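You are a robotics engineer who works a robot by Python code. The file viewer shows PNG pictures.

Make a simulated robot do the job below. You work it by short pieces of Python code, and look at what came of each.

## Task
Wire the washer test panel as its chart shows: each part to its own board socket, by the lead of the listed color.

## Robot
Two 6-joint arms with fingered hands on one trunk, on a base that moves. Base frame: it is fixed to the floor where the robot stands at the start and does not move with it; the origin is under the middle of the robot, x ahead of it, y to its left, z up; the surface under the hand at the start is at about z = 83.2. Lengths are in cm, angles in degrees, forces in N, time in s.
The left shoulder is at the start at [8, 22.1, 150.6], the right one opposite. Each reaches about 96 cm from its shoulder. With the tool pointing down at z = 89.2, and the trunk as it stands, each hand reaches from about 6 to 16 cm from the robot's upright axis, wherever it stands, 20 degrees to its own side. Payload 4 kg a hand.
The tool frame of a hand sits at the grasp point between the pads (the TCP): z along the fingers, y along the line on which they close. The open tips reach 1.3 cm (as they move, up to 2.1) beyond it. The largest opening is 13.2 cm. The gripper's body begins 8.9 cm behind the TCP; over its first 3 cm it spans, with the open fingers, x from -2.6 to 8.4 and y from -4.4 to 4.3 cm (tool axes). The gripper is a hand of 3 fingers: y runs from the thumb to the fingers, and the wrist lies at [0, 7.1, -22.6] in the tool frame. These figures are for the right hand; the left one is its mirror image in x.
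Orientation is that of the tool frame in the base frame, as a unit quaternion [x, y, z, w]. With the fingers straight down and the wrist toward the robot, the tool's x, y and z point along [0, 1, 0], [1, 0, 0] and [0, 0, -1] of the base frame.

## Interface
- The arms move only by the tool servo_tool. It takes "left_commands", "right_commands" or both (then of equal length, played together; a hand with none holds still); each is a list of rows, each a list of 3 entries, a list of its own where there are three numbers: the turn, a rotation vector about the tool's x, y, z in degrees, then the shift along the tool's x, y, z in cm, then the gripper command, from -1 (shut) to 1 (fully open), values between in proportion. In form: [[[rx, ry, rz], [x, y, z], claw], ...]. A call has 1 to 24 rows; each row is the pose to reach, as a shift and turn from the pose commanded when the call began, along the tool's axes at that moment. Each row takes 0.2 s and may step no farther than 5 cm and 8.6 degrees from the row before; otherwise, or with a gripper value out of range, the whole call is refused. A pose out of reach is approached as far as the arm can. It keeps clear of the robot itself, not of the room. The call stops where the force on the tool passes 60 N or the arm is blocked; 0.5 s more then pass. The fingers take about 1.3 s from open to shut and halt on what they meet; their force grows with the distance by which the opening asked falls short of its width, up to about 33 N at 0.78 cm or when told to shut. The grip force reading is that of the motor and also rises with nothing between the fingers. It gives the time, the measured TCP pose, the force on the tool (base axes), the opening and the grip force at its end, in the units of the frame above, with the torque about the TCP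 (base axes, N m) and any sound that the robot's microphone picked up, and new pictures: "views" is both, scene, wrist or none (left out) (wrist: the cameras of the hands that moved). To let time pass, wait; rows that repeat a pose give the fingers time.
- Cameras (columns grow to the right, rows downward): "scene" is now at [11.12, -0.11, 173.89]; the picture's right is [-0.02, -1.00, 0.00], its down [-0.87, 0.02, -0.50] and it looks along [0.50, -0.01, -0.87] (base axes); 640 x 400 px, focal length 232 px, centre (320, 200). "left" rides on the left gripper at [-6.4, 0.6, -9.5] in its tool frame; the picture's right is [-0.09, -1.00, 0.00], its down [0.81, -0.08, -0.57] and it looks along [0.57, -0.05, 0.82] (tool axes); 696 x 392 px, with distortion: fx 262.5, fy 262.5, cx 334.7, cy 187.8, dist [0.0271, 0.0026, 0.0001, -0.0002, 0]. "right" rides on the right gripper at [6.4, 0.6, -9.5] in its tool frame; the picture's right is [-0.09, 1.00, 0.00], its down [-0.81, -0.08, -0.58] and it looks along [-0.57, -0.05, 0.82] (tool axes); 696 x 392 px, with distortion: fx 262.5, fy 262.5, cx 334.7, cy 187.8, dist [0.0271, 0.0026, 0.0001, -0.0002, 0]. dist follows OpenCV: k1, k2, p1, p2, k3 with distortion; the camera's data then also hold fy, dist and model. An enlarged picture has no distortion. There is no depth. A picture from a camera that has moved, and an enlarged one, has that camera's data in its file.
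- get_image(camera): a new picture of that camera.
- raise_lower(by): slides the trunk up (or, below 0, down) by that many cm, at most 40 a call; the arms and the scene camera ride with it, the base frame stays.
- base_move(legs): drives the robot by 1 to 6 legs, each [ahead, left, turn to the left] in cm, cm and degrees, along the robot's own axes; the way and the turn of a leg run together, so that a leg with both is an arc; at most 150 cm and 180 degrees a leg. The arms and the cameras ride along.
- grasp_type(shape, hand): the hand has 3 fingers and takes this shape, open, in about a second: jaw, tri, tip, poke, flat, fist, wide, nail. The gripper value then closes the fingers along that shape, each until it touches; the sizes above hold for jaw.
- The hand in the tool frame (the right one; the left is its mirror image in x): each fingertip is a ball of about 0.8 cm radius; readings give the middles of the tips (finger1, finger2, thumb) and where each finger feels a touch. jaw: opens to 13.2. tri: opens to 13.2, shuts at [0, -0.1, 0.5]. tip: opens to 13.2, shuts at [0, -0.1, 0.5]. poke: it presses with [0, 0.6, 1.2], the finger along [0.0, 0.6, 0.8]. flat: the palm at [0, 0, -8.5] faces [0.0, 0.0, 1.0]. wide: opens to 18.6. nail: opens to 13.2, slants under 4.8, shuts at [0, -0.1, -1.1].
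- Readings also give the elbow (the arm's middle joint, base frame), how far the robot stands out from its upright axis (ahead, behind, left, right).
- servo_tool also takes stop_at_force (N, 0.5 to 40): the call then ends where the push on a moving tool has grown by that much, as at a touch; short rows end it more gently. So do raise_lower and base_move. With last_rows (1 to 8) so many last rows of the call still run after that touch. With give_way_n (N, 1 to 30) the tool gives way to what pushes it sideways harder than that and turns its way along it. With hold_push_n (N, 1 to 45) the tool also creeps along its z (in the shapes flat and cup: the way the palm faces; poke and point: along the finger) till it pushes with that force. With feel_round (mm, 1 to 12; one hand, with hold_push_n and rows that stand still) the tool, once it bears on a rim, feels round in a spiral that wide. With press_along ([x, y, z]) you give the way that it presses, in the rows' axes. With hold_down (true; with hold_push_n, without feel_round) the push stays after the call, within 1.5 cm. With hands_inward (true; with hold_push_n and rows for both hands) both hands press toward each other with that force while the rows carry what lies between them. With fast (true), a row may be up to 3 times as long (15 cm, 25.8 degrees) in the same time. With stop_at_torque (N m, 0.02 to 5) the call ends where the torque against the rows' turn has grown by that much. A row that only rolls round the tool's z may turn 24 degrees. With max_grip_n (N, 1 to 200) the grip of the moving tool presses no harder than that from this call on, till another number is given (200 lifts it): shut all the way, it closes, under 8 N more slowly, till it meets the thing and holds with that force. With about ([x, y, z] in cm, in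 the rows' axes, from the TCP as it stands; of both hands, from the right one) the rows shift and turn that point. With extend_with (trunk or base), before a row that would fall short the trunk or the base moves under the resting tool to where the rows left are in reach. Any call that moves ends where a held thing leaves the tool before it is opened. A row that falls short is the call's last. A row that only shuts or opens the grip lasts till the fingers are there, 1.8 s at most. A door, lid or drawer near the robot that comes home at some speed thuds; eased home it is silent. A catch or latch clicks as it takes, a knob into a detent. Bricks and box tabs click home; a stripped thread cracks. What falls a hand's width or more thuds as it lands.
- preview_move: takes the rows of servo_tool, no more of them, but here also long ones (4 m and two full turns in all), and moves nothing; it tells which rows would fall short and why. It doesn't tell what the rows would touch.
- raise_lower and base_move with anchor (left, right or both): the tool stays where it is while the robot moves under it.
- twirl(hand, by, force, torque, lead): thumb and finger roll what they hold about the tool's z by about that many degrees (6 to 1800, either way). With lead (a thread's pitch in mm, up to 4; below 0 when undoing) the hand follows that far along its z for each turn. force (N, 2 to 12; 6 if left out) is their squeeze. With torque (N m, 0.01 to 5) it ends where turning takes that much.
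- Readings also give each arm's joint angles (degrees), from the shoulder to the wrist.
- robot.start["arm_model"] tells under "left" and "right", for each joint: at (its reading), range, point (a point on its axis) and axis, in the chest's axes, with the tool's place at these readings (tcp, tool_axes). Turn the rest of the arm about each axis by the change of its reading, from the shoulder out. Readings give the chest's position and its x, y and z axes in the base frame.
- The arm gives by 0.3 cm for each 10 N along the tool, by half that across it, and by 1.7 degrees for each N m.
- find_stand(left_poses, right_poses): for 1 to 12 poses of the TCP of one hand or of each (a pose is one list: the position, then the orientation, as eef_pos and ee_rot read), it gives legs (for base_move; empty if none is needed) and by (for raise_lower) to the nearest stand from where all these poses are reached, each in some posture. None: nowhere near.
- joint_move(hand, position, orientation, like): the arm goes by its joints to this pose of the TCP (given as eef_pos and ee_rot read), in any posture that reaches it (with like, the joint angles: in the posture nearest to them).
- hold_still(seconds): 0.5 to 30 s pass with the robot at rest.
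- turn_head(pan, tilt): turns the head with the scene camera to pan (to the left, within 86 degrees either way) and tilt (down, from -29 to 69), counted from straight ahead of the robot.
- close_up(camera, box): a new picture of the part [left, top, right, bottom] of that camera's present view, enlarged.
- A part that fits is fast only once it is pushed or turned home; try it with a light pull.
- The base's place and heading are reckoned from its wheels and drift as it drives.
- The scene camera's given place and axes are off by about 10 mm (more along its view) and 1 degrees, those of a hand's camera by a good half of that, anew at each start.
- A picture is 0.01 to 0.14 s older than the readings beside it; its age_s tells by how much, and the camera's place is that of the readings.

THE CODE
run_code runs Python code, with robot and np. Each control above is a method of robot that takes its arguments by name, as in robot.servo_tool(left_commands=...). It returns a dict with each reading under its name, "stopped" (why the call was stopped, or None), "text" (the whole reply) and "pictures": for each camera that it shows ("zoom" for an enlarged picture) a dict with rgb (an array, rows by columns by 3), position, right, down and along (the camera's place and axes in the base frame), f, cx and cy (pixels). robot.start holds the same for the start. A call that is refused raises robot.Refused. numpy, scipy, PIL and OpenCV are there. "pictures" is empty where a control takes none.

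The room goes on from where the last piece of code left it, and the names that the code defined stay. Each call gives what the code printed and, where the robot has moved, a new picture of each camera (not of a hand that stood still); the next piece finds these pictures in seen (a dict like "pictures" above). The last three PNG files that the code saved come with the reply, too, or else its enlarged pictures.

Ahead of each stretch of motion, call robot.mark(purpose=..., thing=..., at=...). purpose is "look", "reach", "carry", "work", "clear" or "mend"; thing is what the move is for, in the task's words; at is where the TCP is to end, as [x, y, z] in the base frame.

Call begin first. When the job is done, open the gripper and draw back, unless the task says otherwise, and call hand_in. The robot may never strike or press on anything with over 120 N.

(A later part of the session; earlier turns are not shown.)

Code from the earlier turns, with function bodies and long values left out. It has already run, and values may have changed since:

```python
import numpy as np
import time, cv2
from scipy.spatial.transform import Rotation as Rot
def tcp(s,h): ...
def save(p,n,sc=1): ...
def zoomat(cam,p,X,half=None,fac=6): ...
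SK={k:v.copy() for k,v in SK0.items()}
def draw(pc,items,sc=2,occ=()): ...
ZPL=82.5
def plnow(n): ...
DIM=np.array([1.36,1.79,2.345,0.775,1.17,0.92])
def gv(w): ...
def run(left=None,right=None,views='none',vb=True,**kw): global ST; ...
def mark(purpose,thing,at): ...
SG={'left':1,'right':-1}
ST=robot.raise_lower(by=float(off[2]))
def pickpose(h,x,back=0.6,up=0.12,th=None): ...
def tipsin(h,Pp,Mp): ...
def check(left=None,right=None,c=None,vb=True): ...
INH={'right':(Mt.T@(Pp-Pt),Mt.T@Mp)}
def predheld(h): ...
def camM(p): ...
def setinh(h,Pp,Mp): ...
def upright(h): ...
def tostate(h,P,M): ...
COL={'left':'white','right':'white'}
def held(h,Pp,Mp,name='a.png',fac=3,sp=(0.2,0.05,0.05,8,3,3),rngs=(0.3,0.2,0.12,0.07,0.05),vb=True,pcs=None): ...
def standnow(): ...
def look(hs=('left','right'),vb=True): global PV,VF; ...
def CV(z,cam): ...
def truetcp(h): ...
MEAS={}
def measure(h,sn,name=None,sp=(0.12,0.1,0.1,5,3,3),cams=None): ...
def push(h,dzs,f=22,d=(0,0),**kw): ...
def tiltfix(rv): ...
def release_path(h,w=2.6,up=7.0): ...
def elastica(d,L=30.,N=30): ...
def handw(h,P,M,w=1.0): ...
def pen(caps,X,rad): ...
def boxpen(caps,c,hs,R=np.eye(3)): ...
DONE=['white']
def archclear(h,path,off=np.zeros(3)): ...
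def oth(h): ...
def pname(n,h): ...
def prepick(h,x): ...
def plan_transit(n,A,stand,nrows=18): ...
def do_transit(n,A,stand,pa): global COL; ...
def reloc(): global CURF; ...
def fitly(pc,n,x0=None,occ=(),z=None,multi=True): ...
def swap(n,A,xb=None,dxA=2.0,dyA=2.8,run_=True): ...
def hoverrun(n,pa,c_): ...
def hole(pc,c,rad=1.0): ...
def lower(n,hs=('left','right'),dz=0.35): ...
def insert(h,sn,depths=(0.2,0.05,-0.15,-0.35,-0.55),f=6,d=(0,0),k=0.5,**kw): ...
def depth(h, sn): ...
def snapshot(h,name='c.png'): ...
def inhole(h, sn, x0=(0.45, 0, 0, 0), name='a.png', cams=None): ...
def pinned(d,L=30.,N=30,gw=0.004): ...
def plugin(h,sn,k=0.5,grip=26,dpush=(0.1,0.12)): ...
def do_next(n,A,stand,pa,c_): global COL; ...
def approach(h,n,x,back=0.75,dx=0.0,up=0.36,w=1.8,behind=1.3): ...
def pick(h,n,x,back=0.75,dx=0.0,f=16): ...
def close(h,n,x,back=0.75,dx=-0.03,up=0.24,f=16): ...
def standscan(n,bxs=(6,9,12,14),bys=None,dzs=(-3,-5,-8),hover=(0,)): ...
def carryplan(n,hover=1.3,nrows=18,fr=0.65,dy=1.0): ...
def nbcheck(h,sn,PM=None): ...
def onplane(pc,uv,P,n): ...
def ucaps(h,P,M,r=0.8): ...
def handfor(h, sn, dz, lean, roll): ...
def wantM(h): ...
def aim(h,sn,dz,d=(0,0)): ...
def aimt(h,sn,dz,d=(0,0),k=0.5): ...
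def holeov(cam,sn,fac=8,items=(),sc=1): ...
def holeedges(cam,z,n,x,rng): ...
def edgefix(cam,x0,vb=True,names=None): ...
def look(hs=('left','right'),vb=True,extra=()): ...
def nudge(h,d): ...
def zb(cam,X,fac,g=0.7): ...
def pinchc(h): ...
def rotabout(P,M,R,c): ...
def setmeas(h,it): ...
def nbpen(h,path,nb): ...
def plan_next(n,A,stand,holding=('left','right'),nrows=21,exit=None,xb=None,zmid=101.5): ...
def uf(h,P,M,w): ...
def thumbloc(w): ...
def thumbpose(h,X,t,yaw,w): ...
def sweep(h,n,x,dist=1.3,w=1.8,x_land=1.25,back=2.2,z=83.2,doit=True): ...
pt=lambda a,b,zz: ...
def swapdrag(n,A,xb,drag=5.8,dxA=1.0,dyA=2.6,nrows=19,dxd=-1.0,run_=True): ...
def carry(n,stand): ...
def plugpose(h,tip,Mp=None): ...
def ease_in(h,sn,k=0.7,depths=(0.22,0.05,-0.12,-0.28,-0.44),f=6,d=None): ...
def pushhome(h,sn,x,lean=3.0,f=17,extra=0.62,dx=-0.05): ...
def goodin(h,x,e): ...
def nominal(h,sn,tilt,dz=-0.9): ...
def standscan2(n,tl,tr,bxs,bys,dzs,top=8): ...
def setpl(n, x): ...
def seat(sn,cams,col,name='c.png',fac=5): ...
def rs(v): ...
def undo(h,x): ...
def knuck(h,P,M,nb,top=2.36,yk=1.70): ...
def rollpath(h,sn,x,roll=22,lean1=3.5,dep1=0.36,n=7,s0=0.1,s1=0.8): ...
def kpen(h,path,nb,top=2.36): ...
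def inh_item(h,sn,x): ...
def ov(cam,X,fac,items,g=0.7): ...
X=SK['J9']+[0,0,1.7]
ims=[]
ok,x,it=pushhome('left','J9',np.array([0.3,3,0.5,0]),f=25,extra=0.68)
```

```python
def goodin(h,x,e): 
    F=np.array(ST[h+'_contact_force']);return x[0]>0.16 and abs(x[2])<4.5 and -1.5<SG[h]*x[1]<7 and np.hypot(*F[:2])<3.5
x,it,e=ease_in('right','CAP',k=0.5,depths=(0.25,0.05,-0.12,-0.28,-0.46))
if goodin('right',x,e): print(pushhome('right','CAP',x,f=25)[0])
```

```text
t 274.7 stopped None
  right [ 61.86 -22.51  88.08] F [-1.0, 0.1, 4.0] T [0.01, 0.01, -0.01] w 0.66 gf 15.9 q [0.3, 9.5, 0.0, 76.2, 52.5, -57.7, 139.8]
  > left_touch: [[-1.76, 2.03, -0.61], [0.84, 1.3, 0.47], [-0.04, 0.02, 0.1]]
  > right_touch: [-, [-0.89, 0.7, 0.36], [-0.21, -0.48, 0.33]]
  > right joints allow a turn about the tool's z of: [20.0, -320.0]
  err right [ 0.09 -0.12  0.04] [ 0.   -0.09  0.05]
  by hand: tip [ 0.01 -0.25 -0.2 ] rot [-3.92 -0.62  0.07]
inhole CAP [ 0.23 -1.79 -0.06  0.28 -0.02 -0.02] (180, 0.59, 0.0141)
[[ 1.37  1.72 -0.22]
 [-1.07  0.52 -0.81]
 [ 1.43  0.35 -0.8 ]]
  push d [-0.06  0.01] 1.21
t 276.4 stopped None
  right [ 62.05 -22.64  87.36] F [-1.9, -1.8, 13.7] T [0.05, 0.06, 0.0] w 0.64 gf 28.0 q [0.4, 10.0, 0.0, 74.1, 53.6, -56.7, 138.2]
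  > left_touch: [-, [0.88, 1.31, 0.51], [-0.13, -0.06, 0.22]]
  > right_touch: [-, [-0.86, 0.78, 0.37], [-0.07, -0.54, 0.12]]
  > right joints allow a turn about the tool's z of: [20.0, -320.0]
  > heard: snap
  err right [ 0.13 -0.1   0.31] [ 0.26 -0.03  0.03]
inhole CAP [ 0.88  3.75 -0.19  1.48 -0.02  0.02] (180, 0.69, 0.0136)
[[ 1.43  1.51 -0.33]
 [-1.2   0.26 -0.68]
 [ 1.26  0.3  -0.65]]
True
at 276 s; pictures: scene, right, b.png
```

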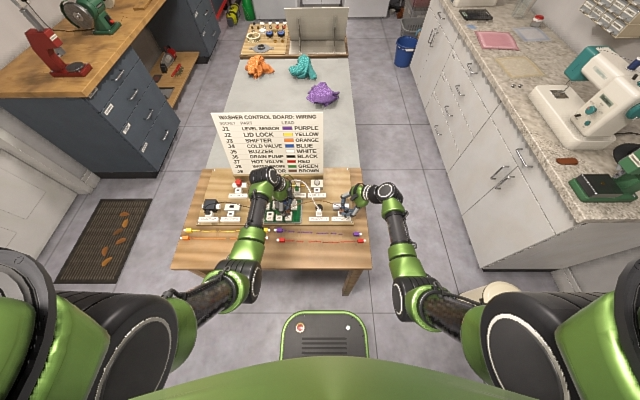

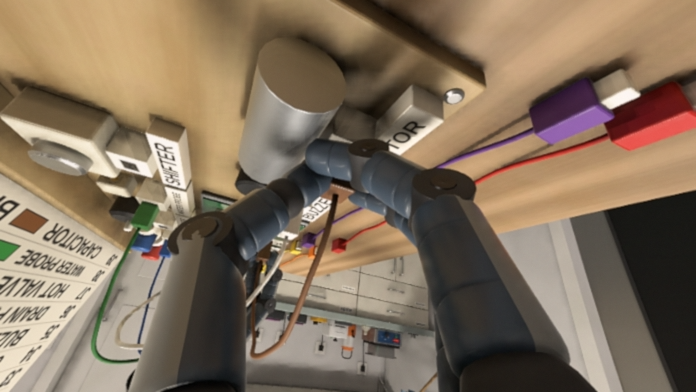

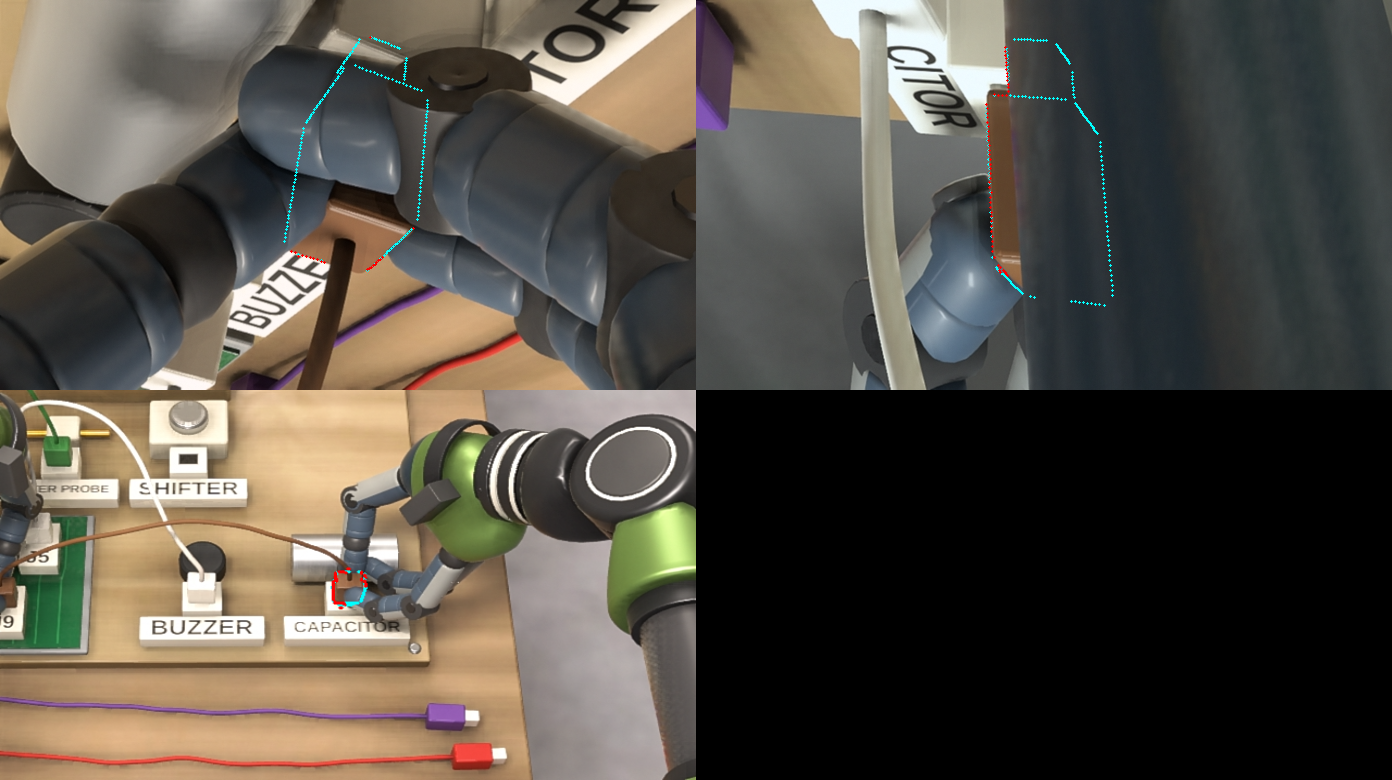

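```python
DONE.append('brown');LEANX={'left':3,'right':3}
def release_rows(h,nb=False):
    P,M=tcp(ST,h);dz=np.array([0,0,0.045*max(0,ST[h+'_contact_force'][2])+0.12]);s=-SG[h]
    if nb: return [(P+dz+[0,s*0.06,0.03],M,gv(0.85)),(P+dz+[0,s*0.22,0.32],M,gv(1.2))],dz
    return [(P+dz,M,gv(1.3)),(P+dz+[0,0,0.12],M,gv(1.3))],dz
h='left';P,M=tcp(ST,h);Pt,Mt=truetcp(h);pre,dz=release_rows(h,True)
und=np.array([0,0,0.035*ST[h+'_contact_force'][2]])   # commanded pose lies this far below the measured one
ball=Pt+Mt@np.array([-1.18,1.45,0.5]);tgt=SK['J8']+[0.12,-0.6,2.46+0.8+0.3];d=tgt-ball+und;print(ball-SK['J8'],d)
pl=pre+[(P+[0,-0.22,d[2]*0.62],M,gv(1.3)),(P+[d[0]*0.1,0.0,d[2]*0.92],M,gv(1.3)),(P+[d[0]*0.6,d[1]*0.55,d[2]+0.05],M,gv(1.3)),(P+d,M,gv(1.3))]
pr,dzr=release_rows('right');P,M=tcp(ST,'right');pr+=[(P+dzr+np.array([0,-0.4,1])*s,M,gv(1.3 if s<2 else 2.6)) for s in(1.2,2.8,4.5,5.8)]
print(check(pl,pr));mark('clear','brown lead',pl[-1][0]);r=run(pl,pr);look()
Pt,Mt=truetcp(h);print(Pt+np.array(ST['left_fingertips'])@Mt.T-SK['J8'])
save(np.concatenate([zb('left',SK['J8']+[0,-0.6,2.5],3),zb('scene',SK['J8']+[0,-1,2],20)],1),'a.png')
```

```text
[ 0.17 -1.78  1.39] [-0.05  1.18  2.6 ]
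margins {'left': (19.8, 3, [-2.0, 17.0, 0.0, 76.0, 21.0, -72.0, 152.0]), 'right': (25.9, 5, [3.0, 9.0, 0.0, 85.0, 50.0, -66.0, 146.0])} 
 arms (18.6, 't3', 't3', 1) low {'left': (86.6, 't1', 0), 'right': (86.1, 'u1', 0)} step [1.8 0. ]
(19.8, 18.6, True)
t 278.6 stopped None
  left [61.89  2.65 89.3 ] F [0.7, 0.3, -1.0] T [-0.01, 0.02, -0.01] w 1.26 gf 0.1 q [-0.8, 15.4, 0.0, 78.4, 21.8, -73.0, 151.0]
  right [ 61.97 -24.87  93.26] F [-0.4, 0.5, -0.1] T [0.0, -0.06, 0.03] w 2.74 gf 0.0 q [3.3, 8.6, 0.0, 86.3, 49.7, -65.8, 145.7]
  > left joints allow a turn about the tool's z of: [100.0, -10.0]
  > right joints allow a turn about the tool's z of: [20.0, -90.0]
  err left [-0.21  0.05 -0.58] [-0.1   0.15 -0.11]
  err right [ 0.12 -0.03 -0.71] [-0.16  0.12  0.23]
left edgefix [-0.06  0.08 -0.03  0.1   0.02  0.18] {'J3': 19, 'J7': 25, 'SHIFTER': 36} med 0.002
[[ 0.11 -0.64  3.39]
 [-1.08 -2.7   3.69]
 [ 2.1  -3.16  3.14]]
at 279 s; pictures: scene, right, left, a.png
```

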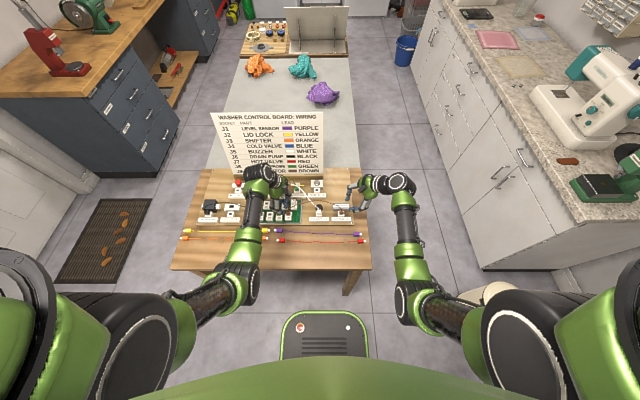

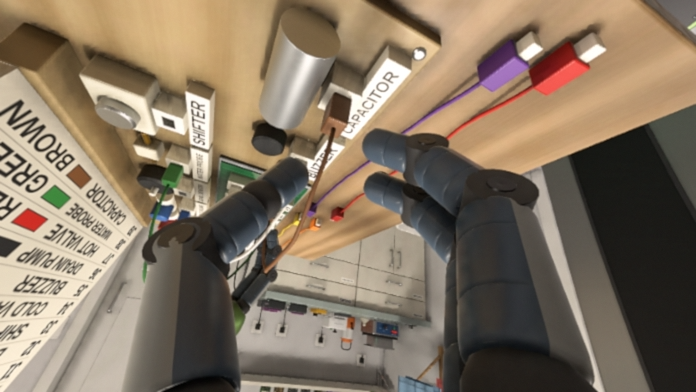

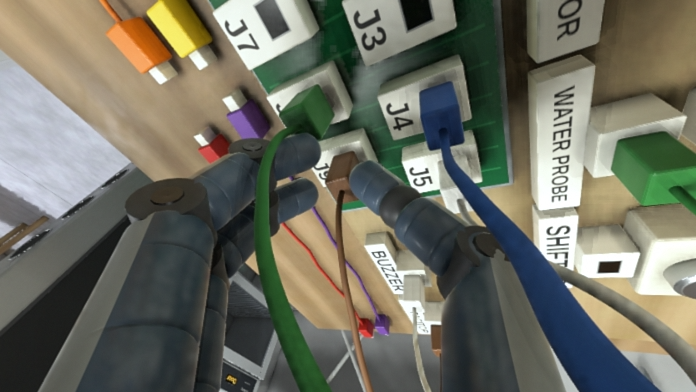

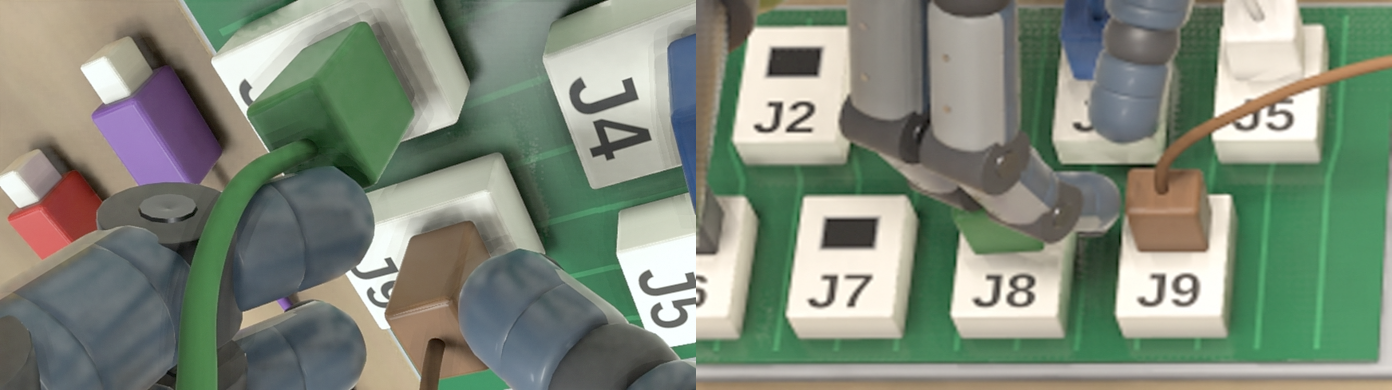

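```python
COL['left']='green';x_=seat('J8',('left','scene'),'green',name=None,fac=3)
r=push('left',[0.2,0.42,0.62,0.8,0.92],f=22,d=(0,0.03));look(vb=False);x_=seat('J8',('left','scene'),'green',name='a.png',fac=3);COL['left']='brown'
```

```text
J8 [ 0.82 -2.28 -1.62  2.27 -0.   -0.  ] (155, 0.71, 0.0052)
t 280.3 stopped None
  left [62.25  2.59 89.26] F [-0.7, -1.9, 15.8] T [0.24, 0.1, -0.04] w 1.27 gf 0.0 q [-1.0, 15.8, 0.0, 77.4, 21.4, -72.2, 150.9]
  > left_touch: [[-1.55, 1.21, 1.32], -, -]
  > left joints allow a turn about the tool's z of: [110.0, -10.0]
  err left [ 0.33 -0.2   0.7 ] [ 0.25 -0.07  0.05]
J8 [ 0.89  0.6   3.38  1.16  0.02 -0.  ] (141, 0.74, 0.0062)
at 280 s; pictures: scene, a.png
```

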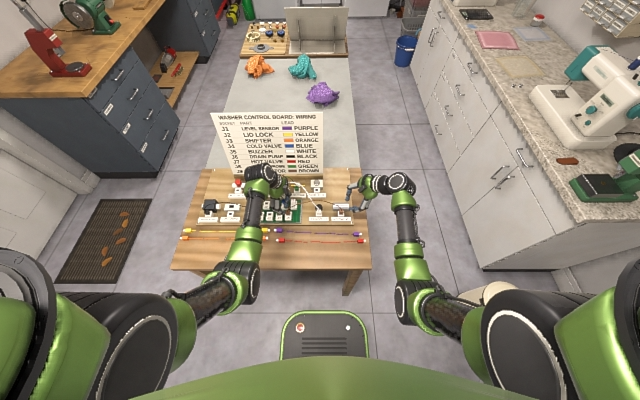

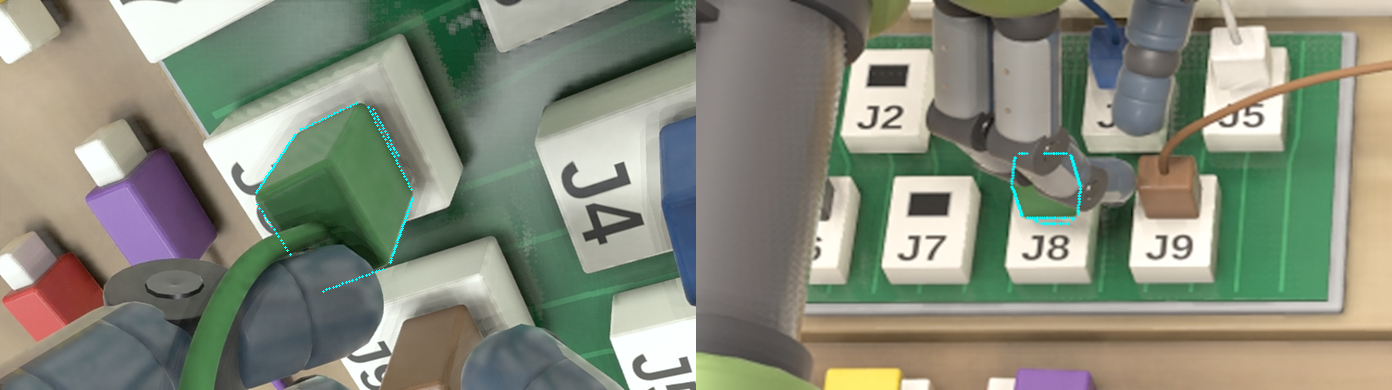

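```python
pc=CV(zoomat('scene',PV['scene'],[51,-28,83],fac=8),'scene')
for nm in('redR','purpleR'):
    x,q,_=fitly(pc,nm,plnow(nm));print(nm,plnow(nm).round(2),x,q);setpl(nm,x)
pc=CV(zoomat('scene',PV['scene'],[51,4,83],fac=8),'scene')
for nm in('redL','purpleL'):
    x,q,_=fitly(pc,nm,plnow(nm));print(nm,plnow(nm).round(2),x,q);setpl(nm,x)
stand=(2.0,-11.0,-23)
pa,c_=plan_next('red','left',stand,holding=('left',),exit={'left':[-0.5,-0.3,6.0]},xb=plnow('redR')+[0,3,0],zmid=102.5)
for h in SG: print(h,[np.round(tostate(h,P,M),1).tolist() for P,M,g in pa[h][::3]])
```

```text
redR [ 49.66 -29.27   1.08] [ 49.95 -29.18   1.52] (195, 0.88, 0.006)
purpleR [ 52.9  -27.71  -1.3 ] [ 52.92 -27.74  -2.74] (199, 0.85, 0.0065)
redL [49.64  3.09  0.29] [50.31  3.22 -1.17] (196, 0.99, 0.0052)
purpleL [54.67  4.61 -2.55] [54.67  4.61 -3.23] (198, 0.9, 0.0076)
left arch [(1.5, 'palm', 'green'), (0.4, 't3', 'green'), (-0.8, 't2', 'green'), (-5.0, 't1', 'green'), (-8.1, 't1', 'green'), (-9.0, '', 'white'), (-9.0, '', 'white')]
right arch [(-4.2, 't1', 'brown'), (-6.7, 't1', 'brown'), (-9.0, '', 'white'), (-9.0, '', 'white'), (-9.0, '', 'white'), (-9.0, '', 'white'), (-9.0, '', 'white')]
margins {'left': (13.0, 22, [-39.0, 14.0, 0.0, 102.0, -50.0, -102.0, 159.0]), 'right': (10.9, 22, [-3.0, 10.0, 0.0, 127.0, 4.0, -104.0, 152.0])} 
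 arms (4.8, 'wrist', 'hand', 22) low {'left': (88.6, 't1', 0), 'right': (91.2, 'u1', 0)} step [2.2 4.7]
(10.9, 4.8, np.True_)
left pick margin 8.8
right pick margin 9.8
left [[61.6, 2.1, 89.7, -3.3, -5.4, 10.9], [61.4, 2.0, 91.6, -3.3, -5.4, 10.9], [61.1, 1.8, 95.0, -3.3, -5.4, 10.9], [60.0, 2.5, 100.5, 2.9, -4.9, 9.6], [58.4, 3.1, 105.5, 14.3, -4.0, 7.2], [56.7, 1.6, 107.4, 28.1, -3.1, 4.8], [55.0, -0.3, 108.9, 41.9, -2.2, 2.6], [53.6, -2.4, 109.8, 54.4, -1.4, 0.6]]
right [[61.5, -24.3, 93.3, -28.3, 5.2, -2.1], [61.2, -24.7, 95.3, -27.3, 5.2, -2.0], [60.7, -25.6, 98.7, -24.8, 5.1, -1.8], [60.0, -26.8, 102.4, -21.1, 5.0, -1.6], [59.1, -28.4, 105.8, -16.1, 4.8, -1.4], [57.7, -30.9, 108.1, -6.9, 4.6, -1.0], [56.1, -33.6, 110.1, 3.1, 4.3, -0.5], [54.7, -36.0, 111.5, 12.3, 4.1, -0.1]]
at 280 s; pictures: 2876_zoom.png, 2877_zoom.png
```

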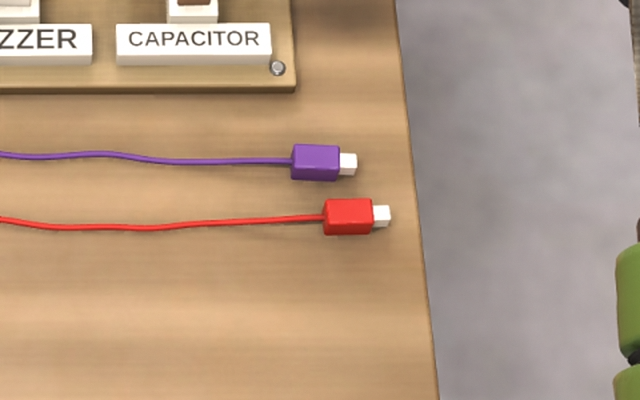

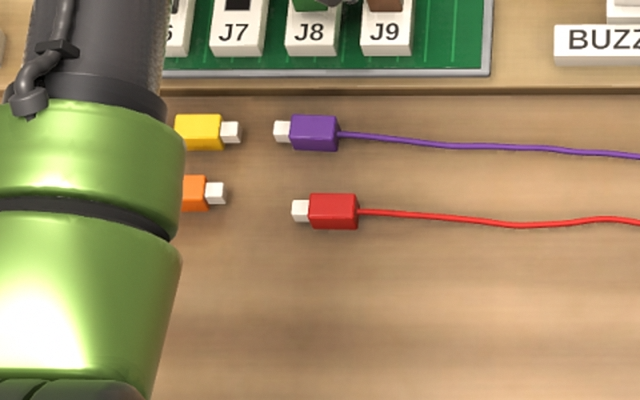

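```python
ob=do_next('red','left',stand,pa,c_)
x=ob[0];P,M=pickpose('left',x,0.9,0.24);caps=handw('left',P,M,1.8)
print('purple',boxpen(caps,np.r_[plnow('purpleL')[:2],ZPL],np.array([0.68,1.18,0.9])),[(n,a.round(1),b.round(1)) for a,b,r,n in caps[:3]],archclear('left',[(P,M,gv(1.8))]))
```

```text
t 285.5 stopped None
  left [ 53.34  -2.78 110.  ] F [-0.5, -0.4, -1.1] T [-0.02, -0.01, -0.01] w 2.44 gf 0.1 q [-39.6, 12.6, 0.0, 102.9, -49.4, -101.4, 159.5]
  right [ 54.74 -37.04 112.13] F [0.6, -0.4, -0.9] T [0.02, -0.01, 0.02] w 2.74 gf 0.0 q [-3.0, 9.1, 0.0, 127.6, 4.2, -104.4, 152.3]
  > left joints allow a turn about the tool's z of: [30.0, -10.0]
  > right joints allow a turn about the tool's z of: [20.0, -20.0]
  err left [-0.14  0.35 -0.7 ] [-0.45  0.3  -0.37]
  err right [ 0.09  0.04 -0.29] [ 0.39  0.39 -0.  ]
t 290.6 stopped None
  left [50.45  0.55 88.25] F [-1.0, -0.3, -0.6] T [-0.03, 0.0, 0.01] w 2.44 gf 0.0 q [-39.7, 12.5, 0.0, 102.6, -49.7, -101.1, 159.8]
  right [ 51.87 -33.58  90.43] F [-0.5, 0.0, 0.6] T [0.0, 0.01, -0.02] w 2.74 gf 0.1 q [-3.0, 8.9, 0.0, 127.6, 4.0, -104.0, 152.2]
stand [  2.01 -10.85 -22.84] 0.06875490241335828
frame [-0.04 -0.31  0.02  0.  ] 6
redL [50.32  3.2  -1.54] shift [-0.02  0.07 -0.3 ] (166, 0.96, 0.0063)
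purple (np.float64(-1.45), 't1') [('t1', array([52. ,  2.2, 83.1]), array([53.2,  0.5, 83.5])), ('t2', array([53.2,  0.5, 83.5]), array([55.3, -2.5, 84.3])), ('t3', array([55.3, -2.5, 84.3]), array([54. , -5.7, 87. ]))] (-5.7, 'cam', 'brown', 0)
at 291 s; pictures: scene, right, left, c.png, a.png
```

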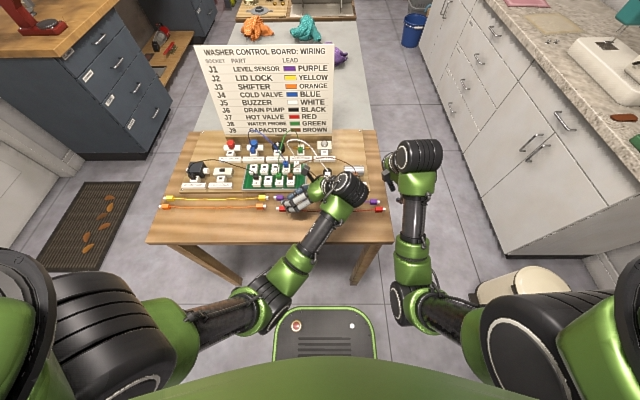

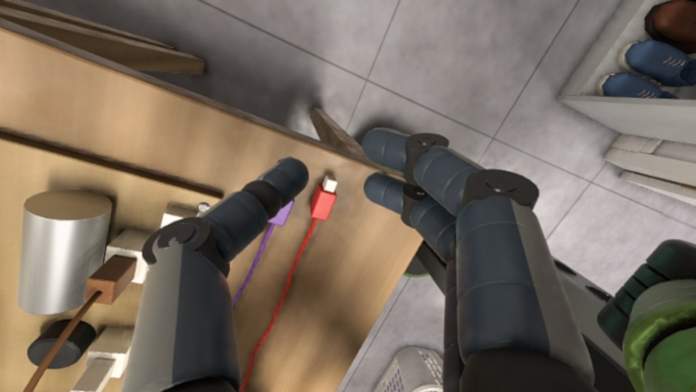

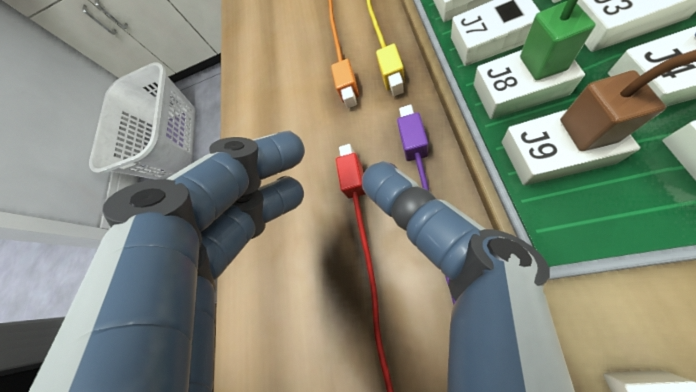

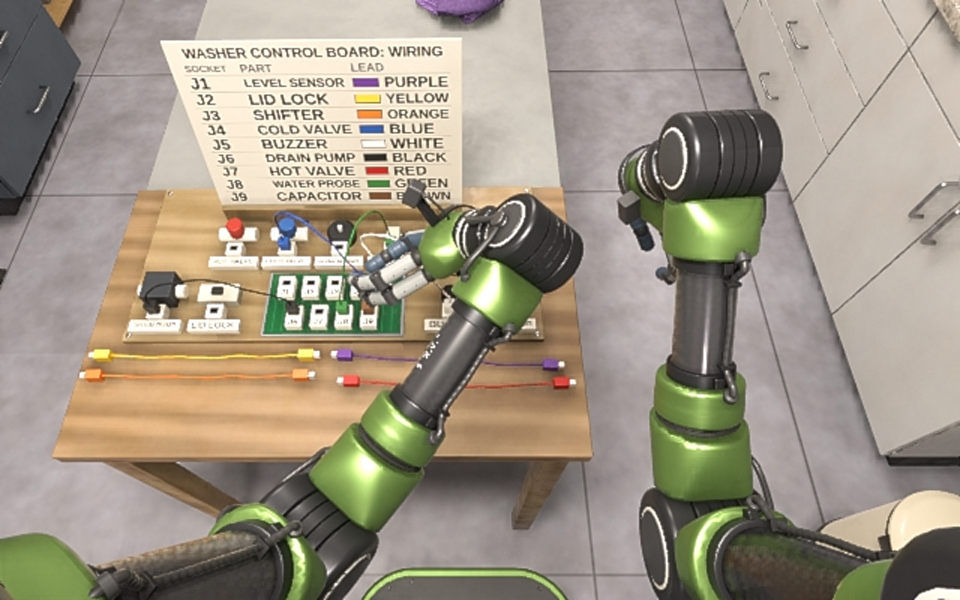

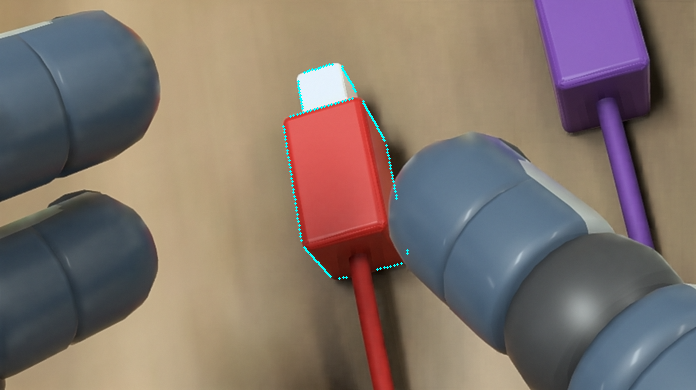

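```python
ok=pick('left','red',ob[0],back=0.88);print(ok)
if ok:
    xb=plnow('redR')+[-0.3,5.2,1.5];ob=swapdrag('red','left',xb,drag=5.0,nrows=18,dxd=-1.5,dxA=1.0)
```

```text
t 293.2 stopped None
  left [50.51  2.39 83.99] F [0.9, 0.1, 0.4] T [-0.01, 0.0, -0.02] w 1.87 gf 0.1 q [-37.8, 9.2, 0.0, 99.6, -48.5, -95.7, 163.4]
  > left_touch: [-, -, [0.5, -2.0, 1.49]]
  > left joints allow a turn about the tool's z of: [50.0, -10.0]
  err left [-0.07  0.12 -0.04] [-0.17 -0.14 -0.01]
redL [50.33  3.09 -1.05] shift [ 0.01 -0.11  0.49] (167, 0.96, 0.0042)
[[-0.85 -2.09  0.61]
 [-1.85 -0.36 -0.69]
 [ 1.78  0.1  -0.78]]
corr [ 0.07 -0.14  0.08]
t 294.3 stopped None
  left [50.7   2.17 83.98] F [-0.7, 0.5, -0.3] T [0.01, -0.02, 0.01] w 1.21 gf 16.0 q [-37.8, 9.7, 0.0, 99.1, -48.6, -96.0, 163.8]
  > left_touch: [[-0.72, 0.13, 0.99], [0.86, 1.03, 0.27], [0.28, -0.27, 0.14]]
  > left joints allow a turn about the tool's z of: [50.0, -10.0]
  err left [0.13 0.01 0.07] [-0.25  0.04 -0.1 ]
held left [-0.31 -0.03 -0.01  5.14  4.34  1.1 ] (45, 0.91, 0.0043) sd [0.04 0.04 0.03 2.22 0.77 2.03]
[[ 0.45 -2.08  0.15]
 [-1.37 -0.46 -0.89]
 [ 1.23 -0.75 -0.73]]
True
margins {'left': (9.4, 0, [-37.0, 10.0, 0.0, 100.0, -48.0, -97.0, 163.0]), 'right': (11.5, 0, [-4.0, 9.0, 0.0, 126.0, 3.0, -103.0, 152.0])} 
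 arms (4.0, 'hand', 'wrist', 17) low {'left': (83.3, 'l1', 0), 'right': (86.2, 't1', 17)} step [1.4 7.1]
(9.4, 4.0, np.True_)
t 299.0 stopped None
  left [50.2   5.34 87.91] F [-0.7, -0.4, -0.3] T [0.02, 0.01, 0.02] w 0.86 gf 16.4 q [3.4, 4.2, 0.0, 125.7, 31.2, -96.2, 162.7]
  right [ 49.87 -21.07  88.04] F [0.4, 0.2, -0.4] T [0.0, 0.01, 0.01] w 2.74 gf 0.2 q [-41.3, 12.2, 0.0, 102.7, -49.9, -101.1, 160.0]
  > left_touch: [-, [0.85, 0.89, 0.37], [0.28, -0.34, 0.38]]
  > left joints allow a turn about the tool's z of: [50.0, -10.0]
  > right joints allow a turn about the tool's z of: [10.0, -30.0]
  err left [0.11 0.02 0.03] [-0.11 -0.25  0.07]
  err right [-0.05  0.14  0.06] [ 0.02 -0.11  0.09]
redR [ 49.53 -24.45   3.73] shift [-0.11 -0.38  0.77] (183, 0.99, 0.006)
at 299 s; pictures: scene, right, left, b.png, c.png, a.png
```

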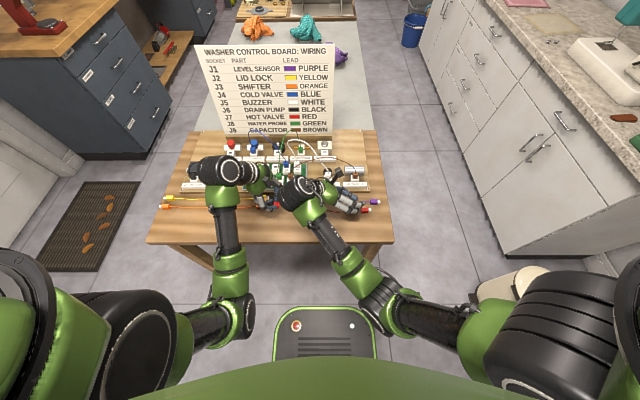

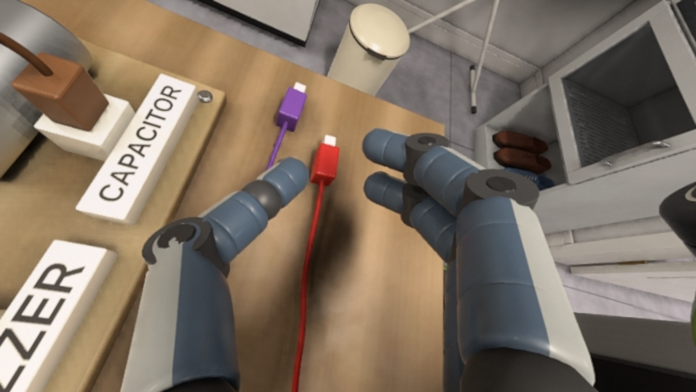

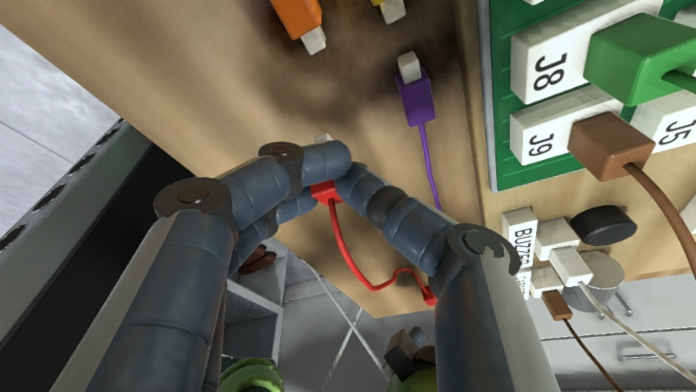

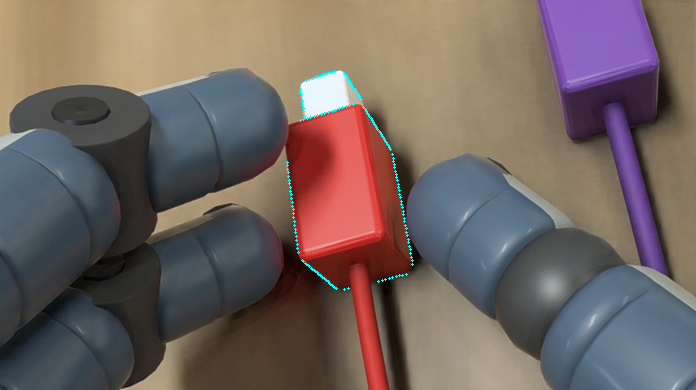

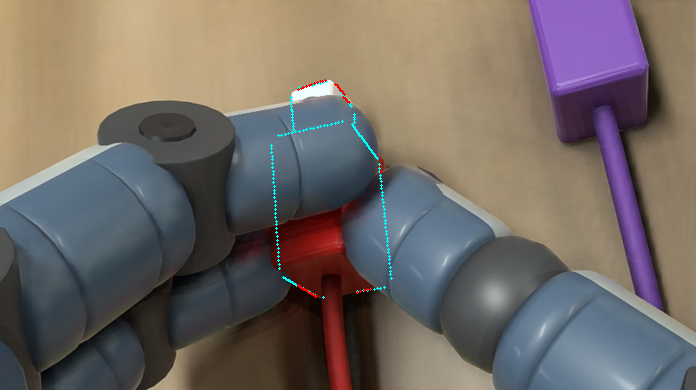

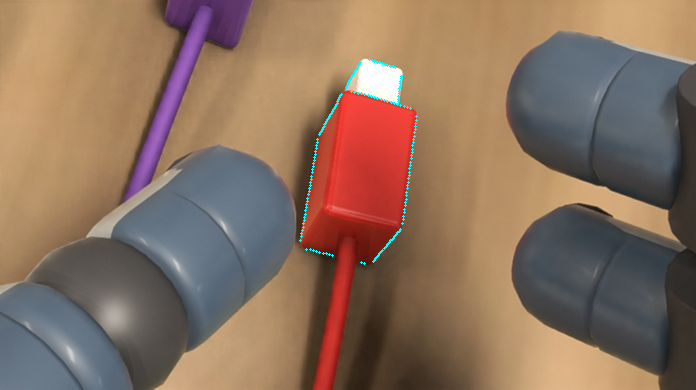

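```python
Pp,Mp,q=held('left',*predheld('left'),name='a.png',sp=(0.15,0.1,0.1,6,4,4));setinh('left',Pp,Mp);print(tipsin('left',Pp,Mp))
ok=pick('right','red',ob[0],back=0.82);print(ok)
standscan2('red',(-26,),(-26,-1),(6,9,12),(14,17,19,22),(-7,-4,-1,2))
```

```text
held left [-0.    0.03  0.11 -0.49 -2.39 -2.67] (42, 0.93, 0.0051) sd [0.04 0.07 0.03 2.81 0.89 2.81]
[[ 0.99 -1.81 -0.04]
 [-1.26 -0.59 -0.95]
 [ 1.36 -0.58 -0.82]]
t 301.6 stopped None
  right [ 49.66 -23.61  83.97] F [1.0, 0.7, 0.5] T [-0.03, -0.06, -0.01] w 1.83 gf 0.1 q [-39.1, 7.7, 0.0, 101.5, -48.5, -95.3, 162.7]
  > left_touch: [-, [0.88, 0.84, 0.41], [0.35, -0.43, 0.35]]
  > right_touch: [-, -, [-0.44, -1.88, 1.5]]
  > right joints allow a turn about the tool's z of: [10.0, -50.0]
  err right [-0.1  -0.05 -0.06] [ 0.02 -0.08 -0.29]
redR [ 49.6  -24.4    3.67] shift [ 0.07  0.05 -0.06] (175, 0.81, 0.007)
[[-0.96  2.32  0.37]
 [-1.97  0.48 -0.65]
 [ 1.74  0.14 -0.86]]
corr [ 0.11  0.01 -0.1 ]
t 302.7 stopped None
  right [ 49.84 -23.64  83.89] F [-0.4, 0.0, 2.1] T [0.0, 0.03, -0.02] w 1.3 gf 11.1 q [-38.8, 7.8, 0.0, 101.0, -48.4, -95.1, 162.7]
  > left_touch: [-, [1.0, 0.85, 0.39], [0.35, -0.43, 0.38]]
  > right_touch: [[0.69, 0.4, 1.11], [-0.88, 0.74, 0.38], [-0.27, -0.51, 0.24]]
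  > right joints allow a turn about the tool's z of: [10.0, -50.0]
  err right [ 0.05 -0.12 -0.02] [-0.08  0.1  -0.04]
held right [-0.12  0.01 -0.06  0.36  3.71  2.62] (49, 0.55, 0.0162) sd [0.03 0.05 0.03 2.07 0.76 1.4 ]
[[ 0.41  1.84  0.2 ]
 [-1.13  0.27 -0.71]
 [ 1.57  0.24 -0.65]]
True
[13.5 12.  22.   2.  15.7 13.5]
[12.8  9.  22.  -1.  14.9 12.8]
[12.2  6.  22.  -4.  13.3 12.2]
[12.  12.  22.  -1.  21.7 12. ]
[11.4  9.  22.  -4.  20.5 11.4]
[10.8  6.  22.  -7.  18.5 10.8]
[10.6 12.  22.  -4.  18.1 10.6]
[10.1  9.  22.  -7.  16.1 10.1]
at 303 s; pictures: scene, right, left, a.png, b.png, c.png
```

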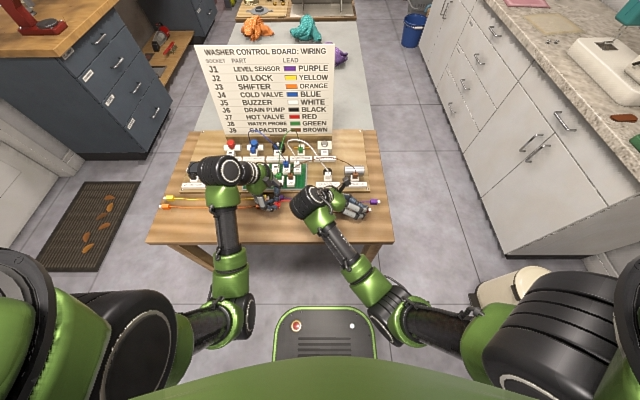

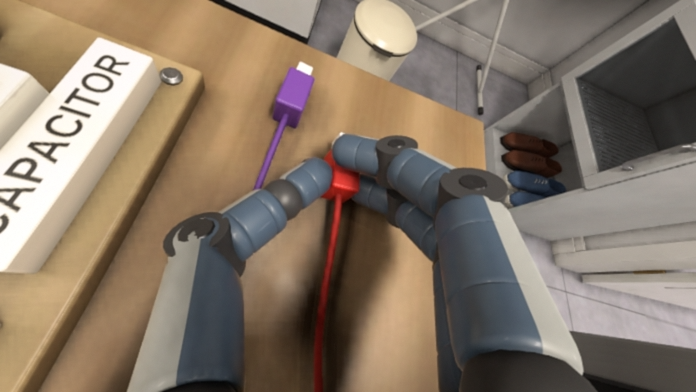

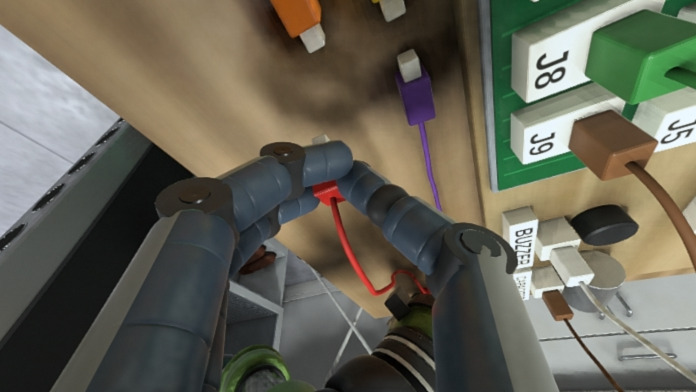

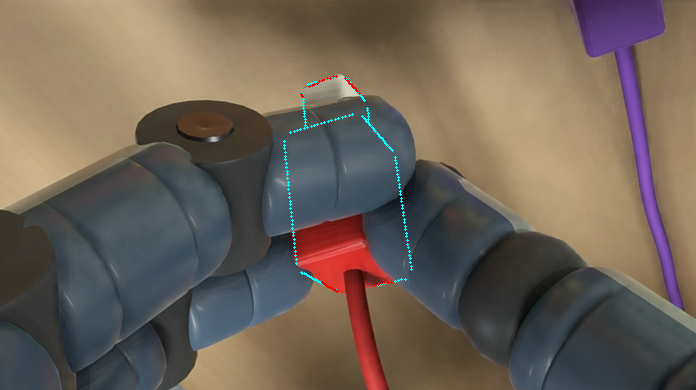

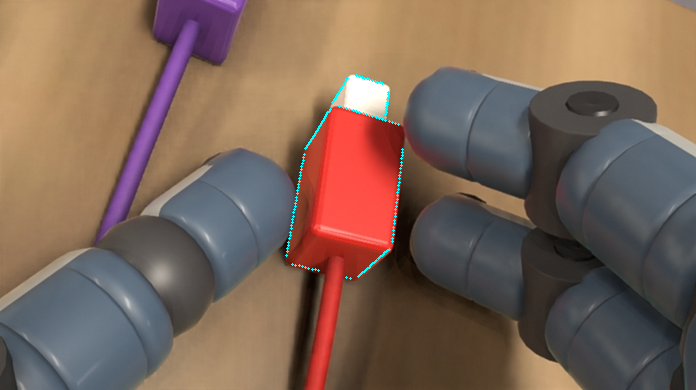

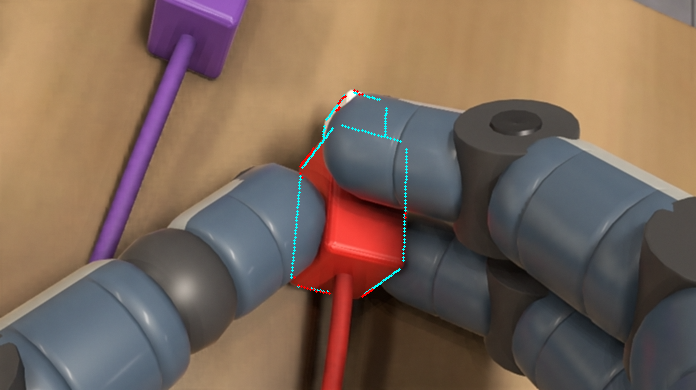

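```python
LEANX={'left':3,'right':10}
out=carry('red',(9,22,-1.5))
```

```text
t 308.1 stopped None
  left [ 57.34  39.04 108.96] F [0.8, 0.4, 0.5] T [-0.01, 0.01, -0.06] w 0.5 gf 16.0 q [3.0, 4.5, 0.0, 126.3, 31.0, -96.7, 163.3]
  right [ 57.13  10.11 105.09] F [-0.7, 0.0, 0.2] T [-0.01, 0.0, 0.0] w 0.82 gf 16.0 q [-38.7, 7.6, 0.0, 101.9, -48.4, -95.4, 162.1]
  > left_touch: [-, [0.88, 0.77, 0.36], [0.22, -0.41, 0.4]]
  > right_touch: [[0.68, 0.2, 1.18], [-0.9, 0.83, 0.45], [-0.32, -0.39, 0.33]]
stand [ 9.26 23.27 -1.87] 0.028647887369217372
frame [-0.15 -0.25  0.06  0.  ] 3
held left [ 0.01  0.02  0.05 -2.69 -3.72 -1.44] (35, 1.0, 0.0043) sd [0.03 0.05 0.02 1.68 0.8  2.24]
held right [ 0.02 -0.    0.03  2.97 -0.62  0.06] (29, 0.93, 0.0062) sd [0.03 0.05 0.02 2.15 0.83 1.68]
left [ 56.95  37.67 108.84 -11.81  -5.68  -0.28] [ 73.57  25.2   89.84 -30.82  -3.35  -1.37] (96, 0.65, (-3.9, 'l2', 'black', 11)) end (-7.1, 'l3', 'black', 0)
right [ 56.63   9.52 104.29  57.89   3.71   0.01] [ 61.23   9.29  89.63 -18.7    1.94   3.84] (96, 0.65, (-1.4, 'u1', 'green', 12)) end (0.5, 'cam', 'white', 0)
margins {'left': (8.3, 0, [1.0, 5.0, 0.0, 123.0, 30.0, -94.0, 164.0]), 'right': (8.3, 5, [-25.0, 5.0, 0.0, 109.0, -22.0, -88.0, 164.0])} 
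 arms (7.1, 'hand', 'wrist', 0) low {'left': (87.8, 'u1', 17), 'right': (88.1, 'u1', 17)} step [1.8 5. ]
(8.3, 7.1, np.True_)
at 308 s; pictures: scene, right, left, 2931_zoom.png, 2935_zoom.png, 2937_zoom.png
```

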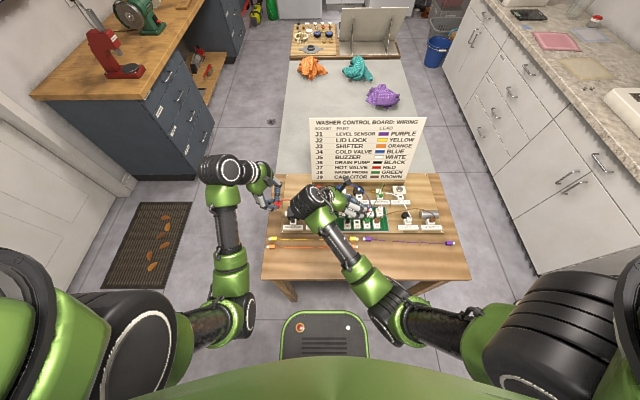

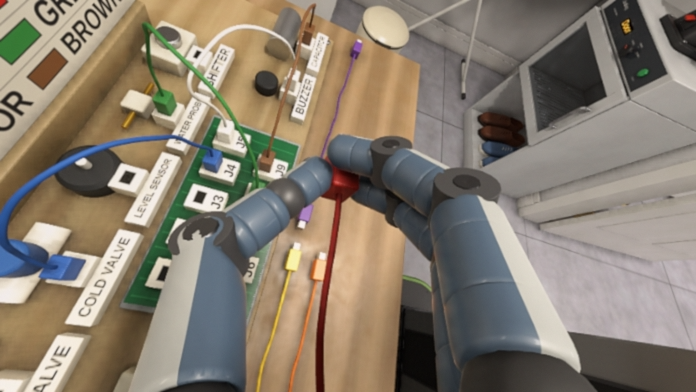

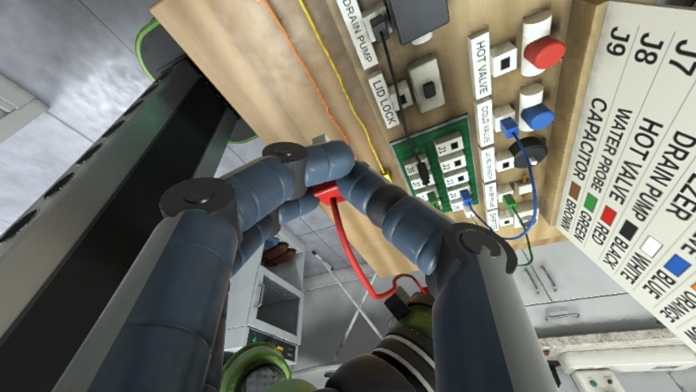

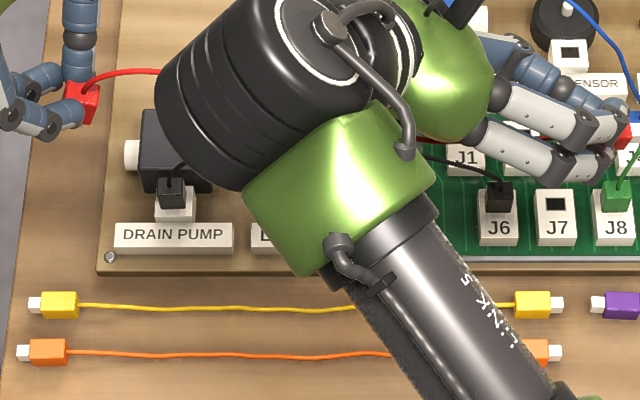

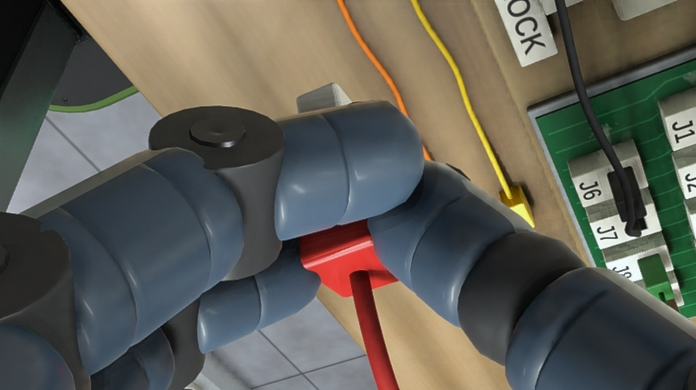

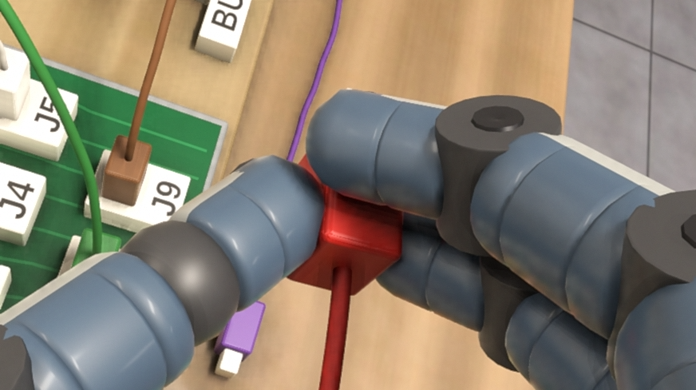

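```python
hoverrun('red',*out);print(ST['right_fingertips'],ST['left_fingertips'])
for h in SG: print(tipsin(h,*MEAS[h]))
```

```text
t 313.2 stopped None
  left [73.74 26.25 89.97] F [-0.1, -0.2, -0.3] T [-0.01, -0.02, 0.02] w 0.5 gf 15.3 q [-4.5, 22.6, 0.0, 61.3, 53.4, -52.1, 143.6]
  right [61.63  8.82 89.82] F [-1.6, 0.1, -0.2] T [0.02, 0.01, -0.02] w 0.75 gf 16.0 q [2.8, 3.2, 0.0, 92.6, 36.4, -67.7, 152.1]
  > left_touch: [-, [0.9, 0.82, 0.4], [0.31, -0.43, 0.32]]
  > right_touch: [[0.72, 0.22, 1.15], [-0.9, 0.8, 0.48], [-0.35, -0.44, 0.33]]
  > left joints allow a turn about the tool's z of: [60.0, -20.0]
  > right joints allow a turn about the tool's z of: [10.0, -90.0]
  err left [-0.15  0.39  0.06] [-0.03  0.17  0.17]
  err right [0.08 0.17 0.01] [-0.35 -0.21 -0.2 ]
left edgefix [-0.04  0.06  0.05 -0.02  0.02  0.14] {'LID': 36, 'HOT': 27} med 0.006
right edgefix [-0.05  0.   -0.02 -0.01  0.05  0.1 ] {'J3': 36, 'J7': 36, 'J1': 36, 'J2': 36} med 0.006
held left [ 0.03 -0.08 -0.   -2.58 -1.22 -0.19] (217, 0.74, 0.0044) sd [0.01 0.01 0.01 0.47 0.4  0.65]
   left HOT tip err [-0.12  0.13  1.38] rot [0.33 1.4  0.5 ] pts [32, 78, 107]
held right [ 0.06  0.19 -0.07  4.05 -1.51  2.08] (269, 0.82, 0.0092) sd [0.01 0.01 0.01 0.41 0.35 0.62]
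   right J7 tip err [0.03 0.3  1.53] rot [-6.24  1.06 -2.33] pts [23, 151, 95]
[[1.17, 0.4, 0.26], [-1.12, 1.24, 0.52], [0.06, -0.95, 0.27]] [[-1.23, 0.03, 0.07], [1.27, 1.33, 0.51], [0.05, -0.98, 0.43]]
[[ 1.16 -1.95 -0.37]
 [-1.23 -0.48 -0.89]
 [ 1.39 -0.38 -0.88]]
[[ 0.67  1.71 -0.02]
 [-1.17  0.22 -0.65]
 [ 1.33  0.2  -0.59]]
at 313 s; pictures: scene, right, left, a.png, b.png
```

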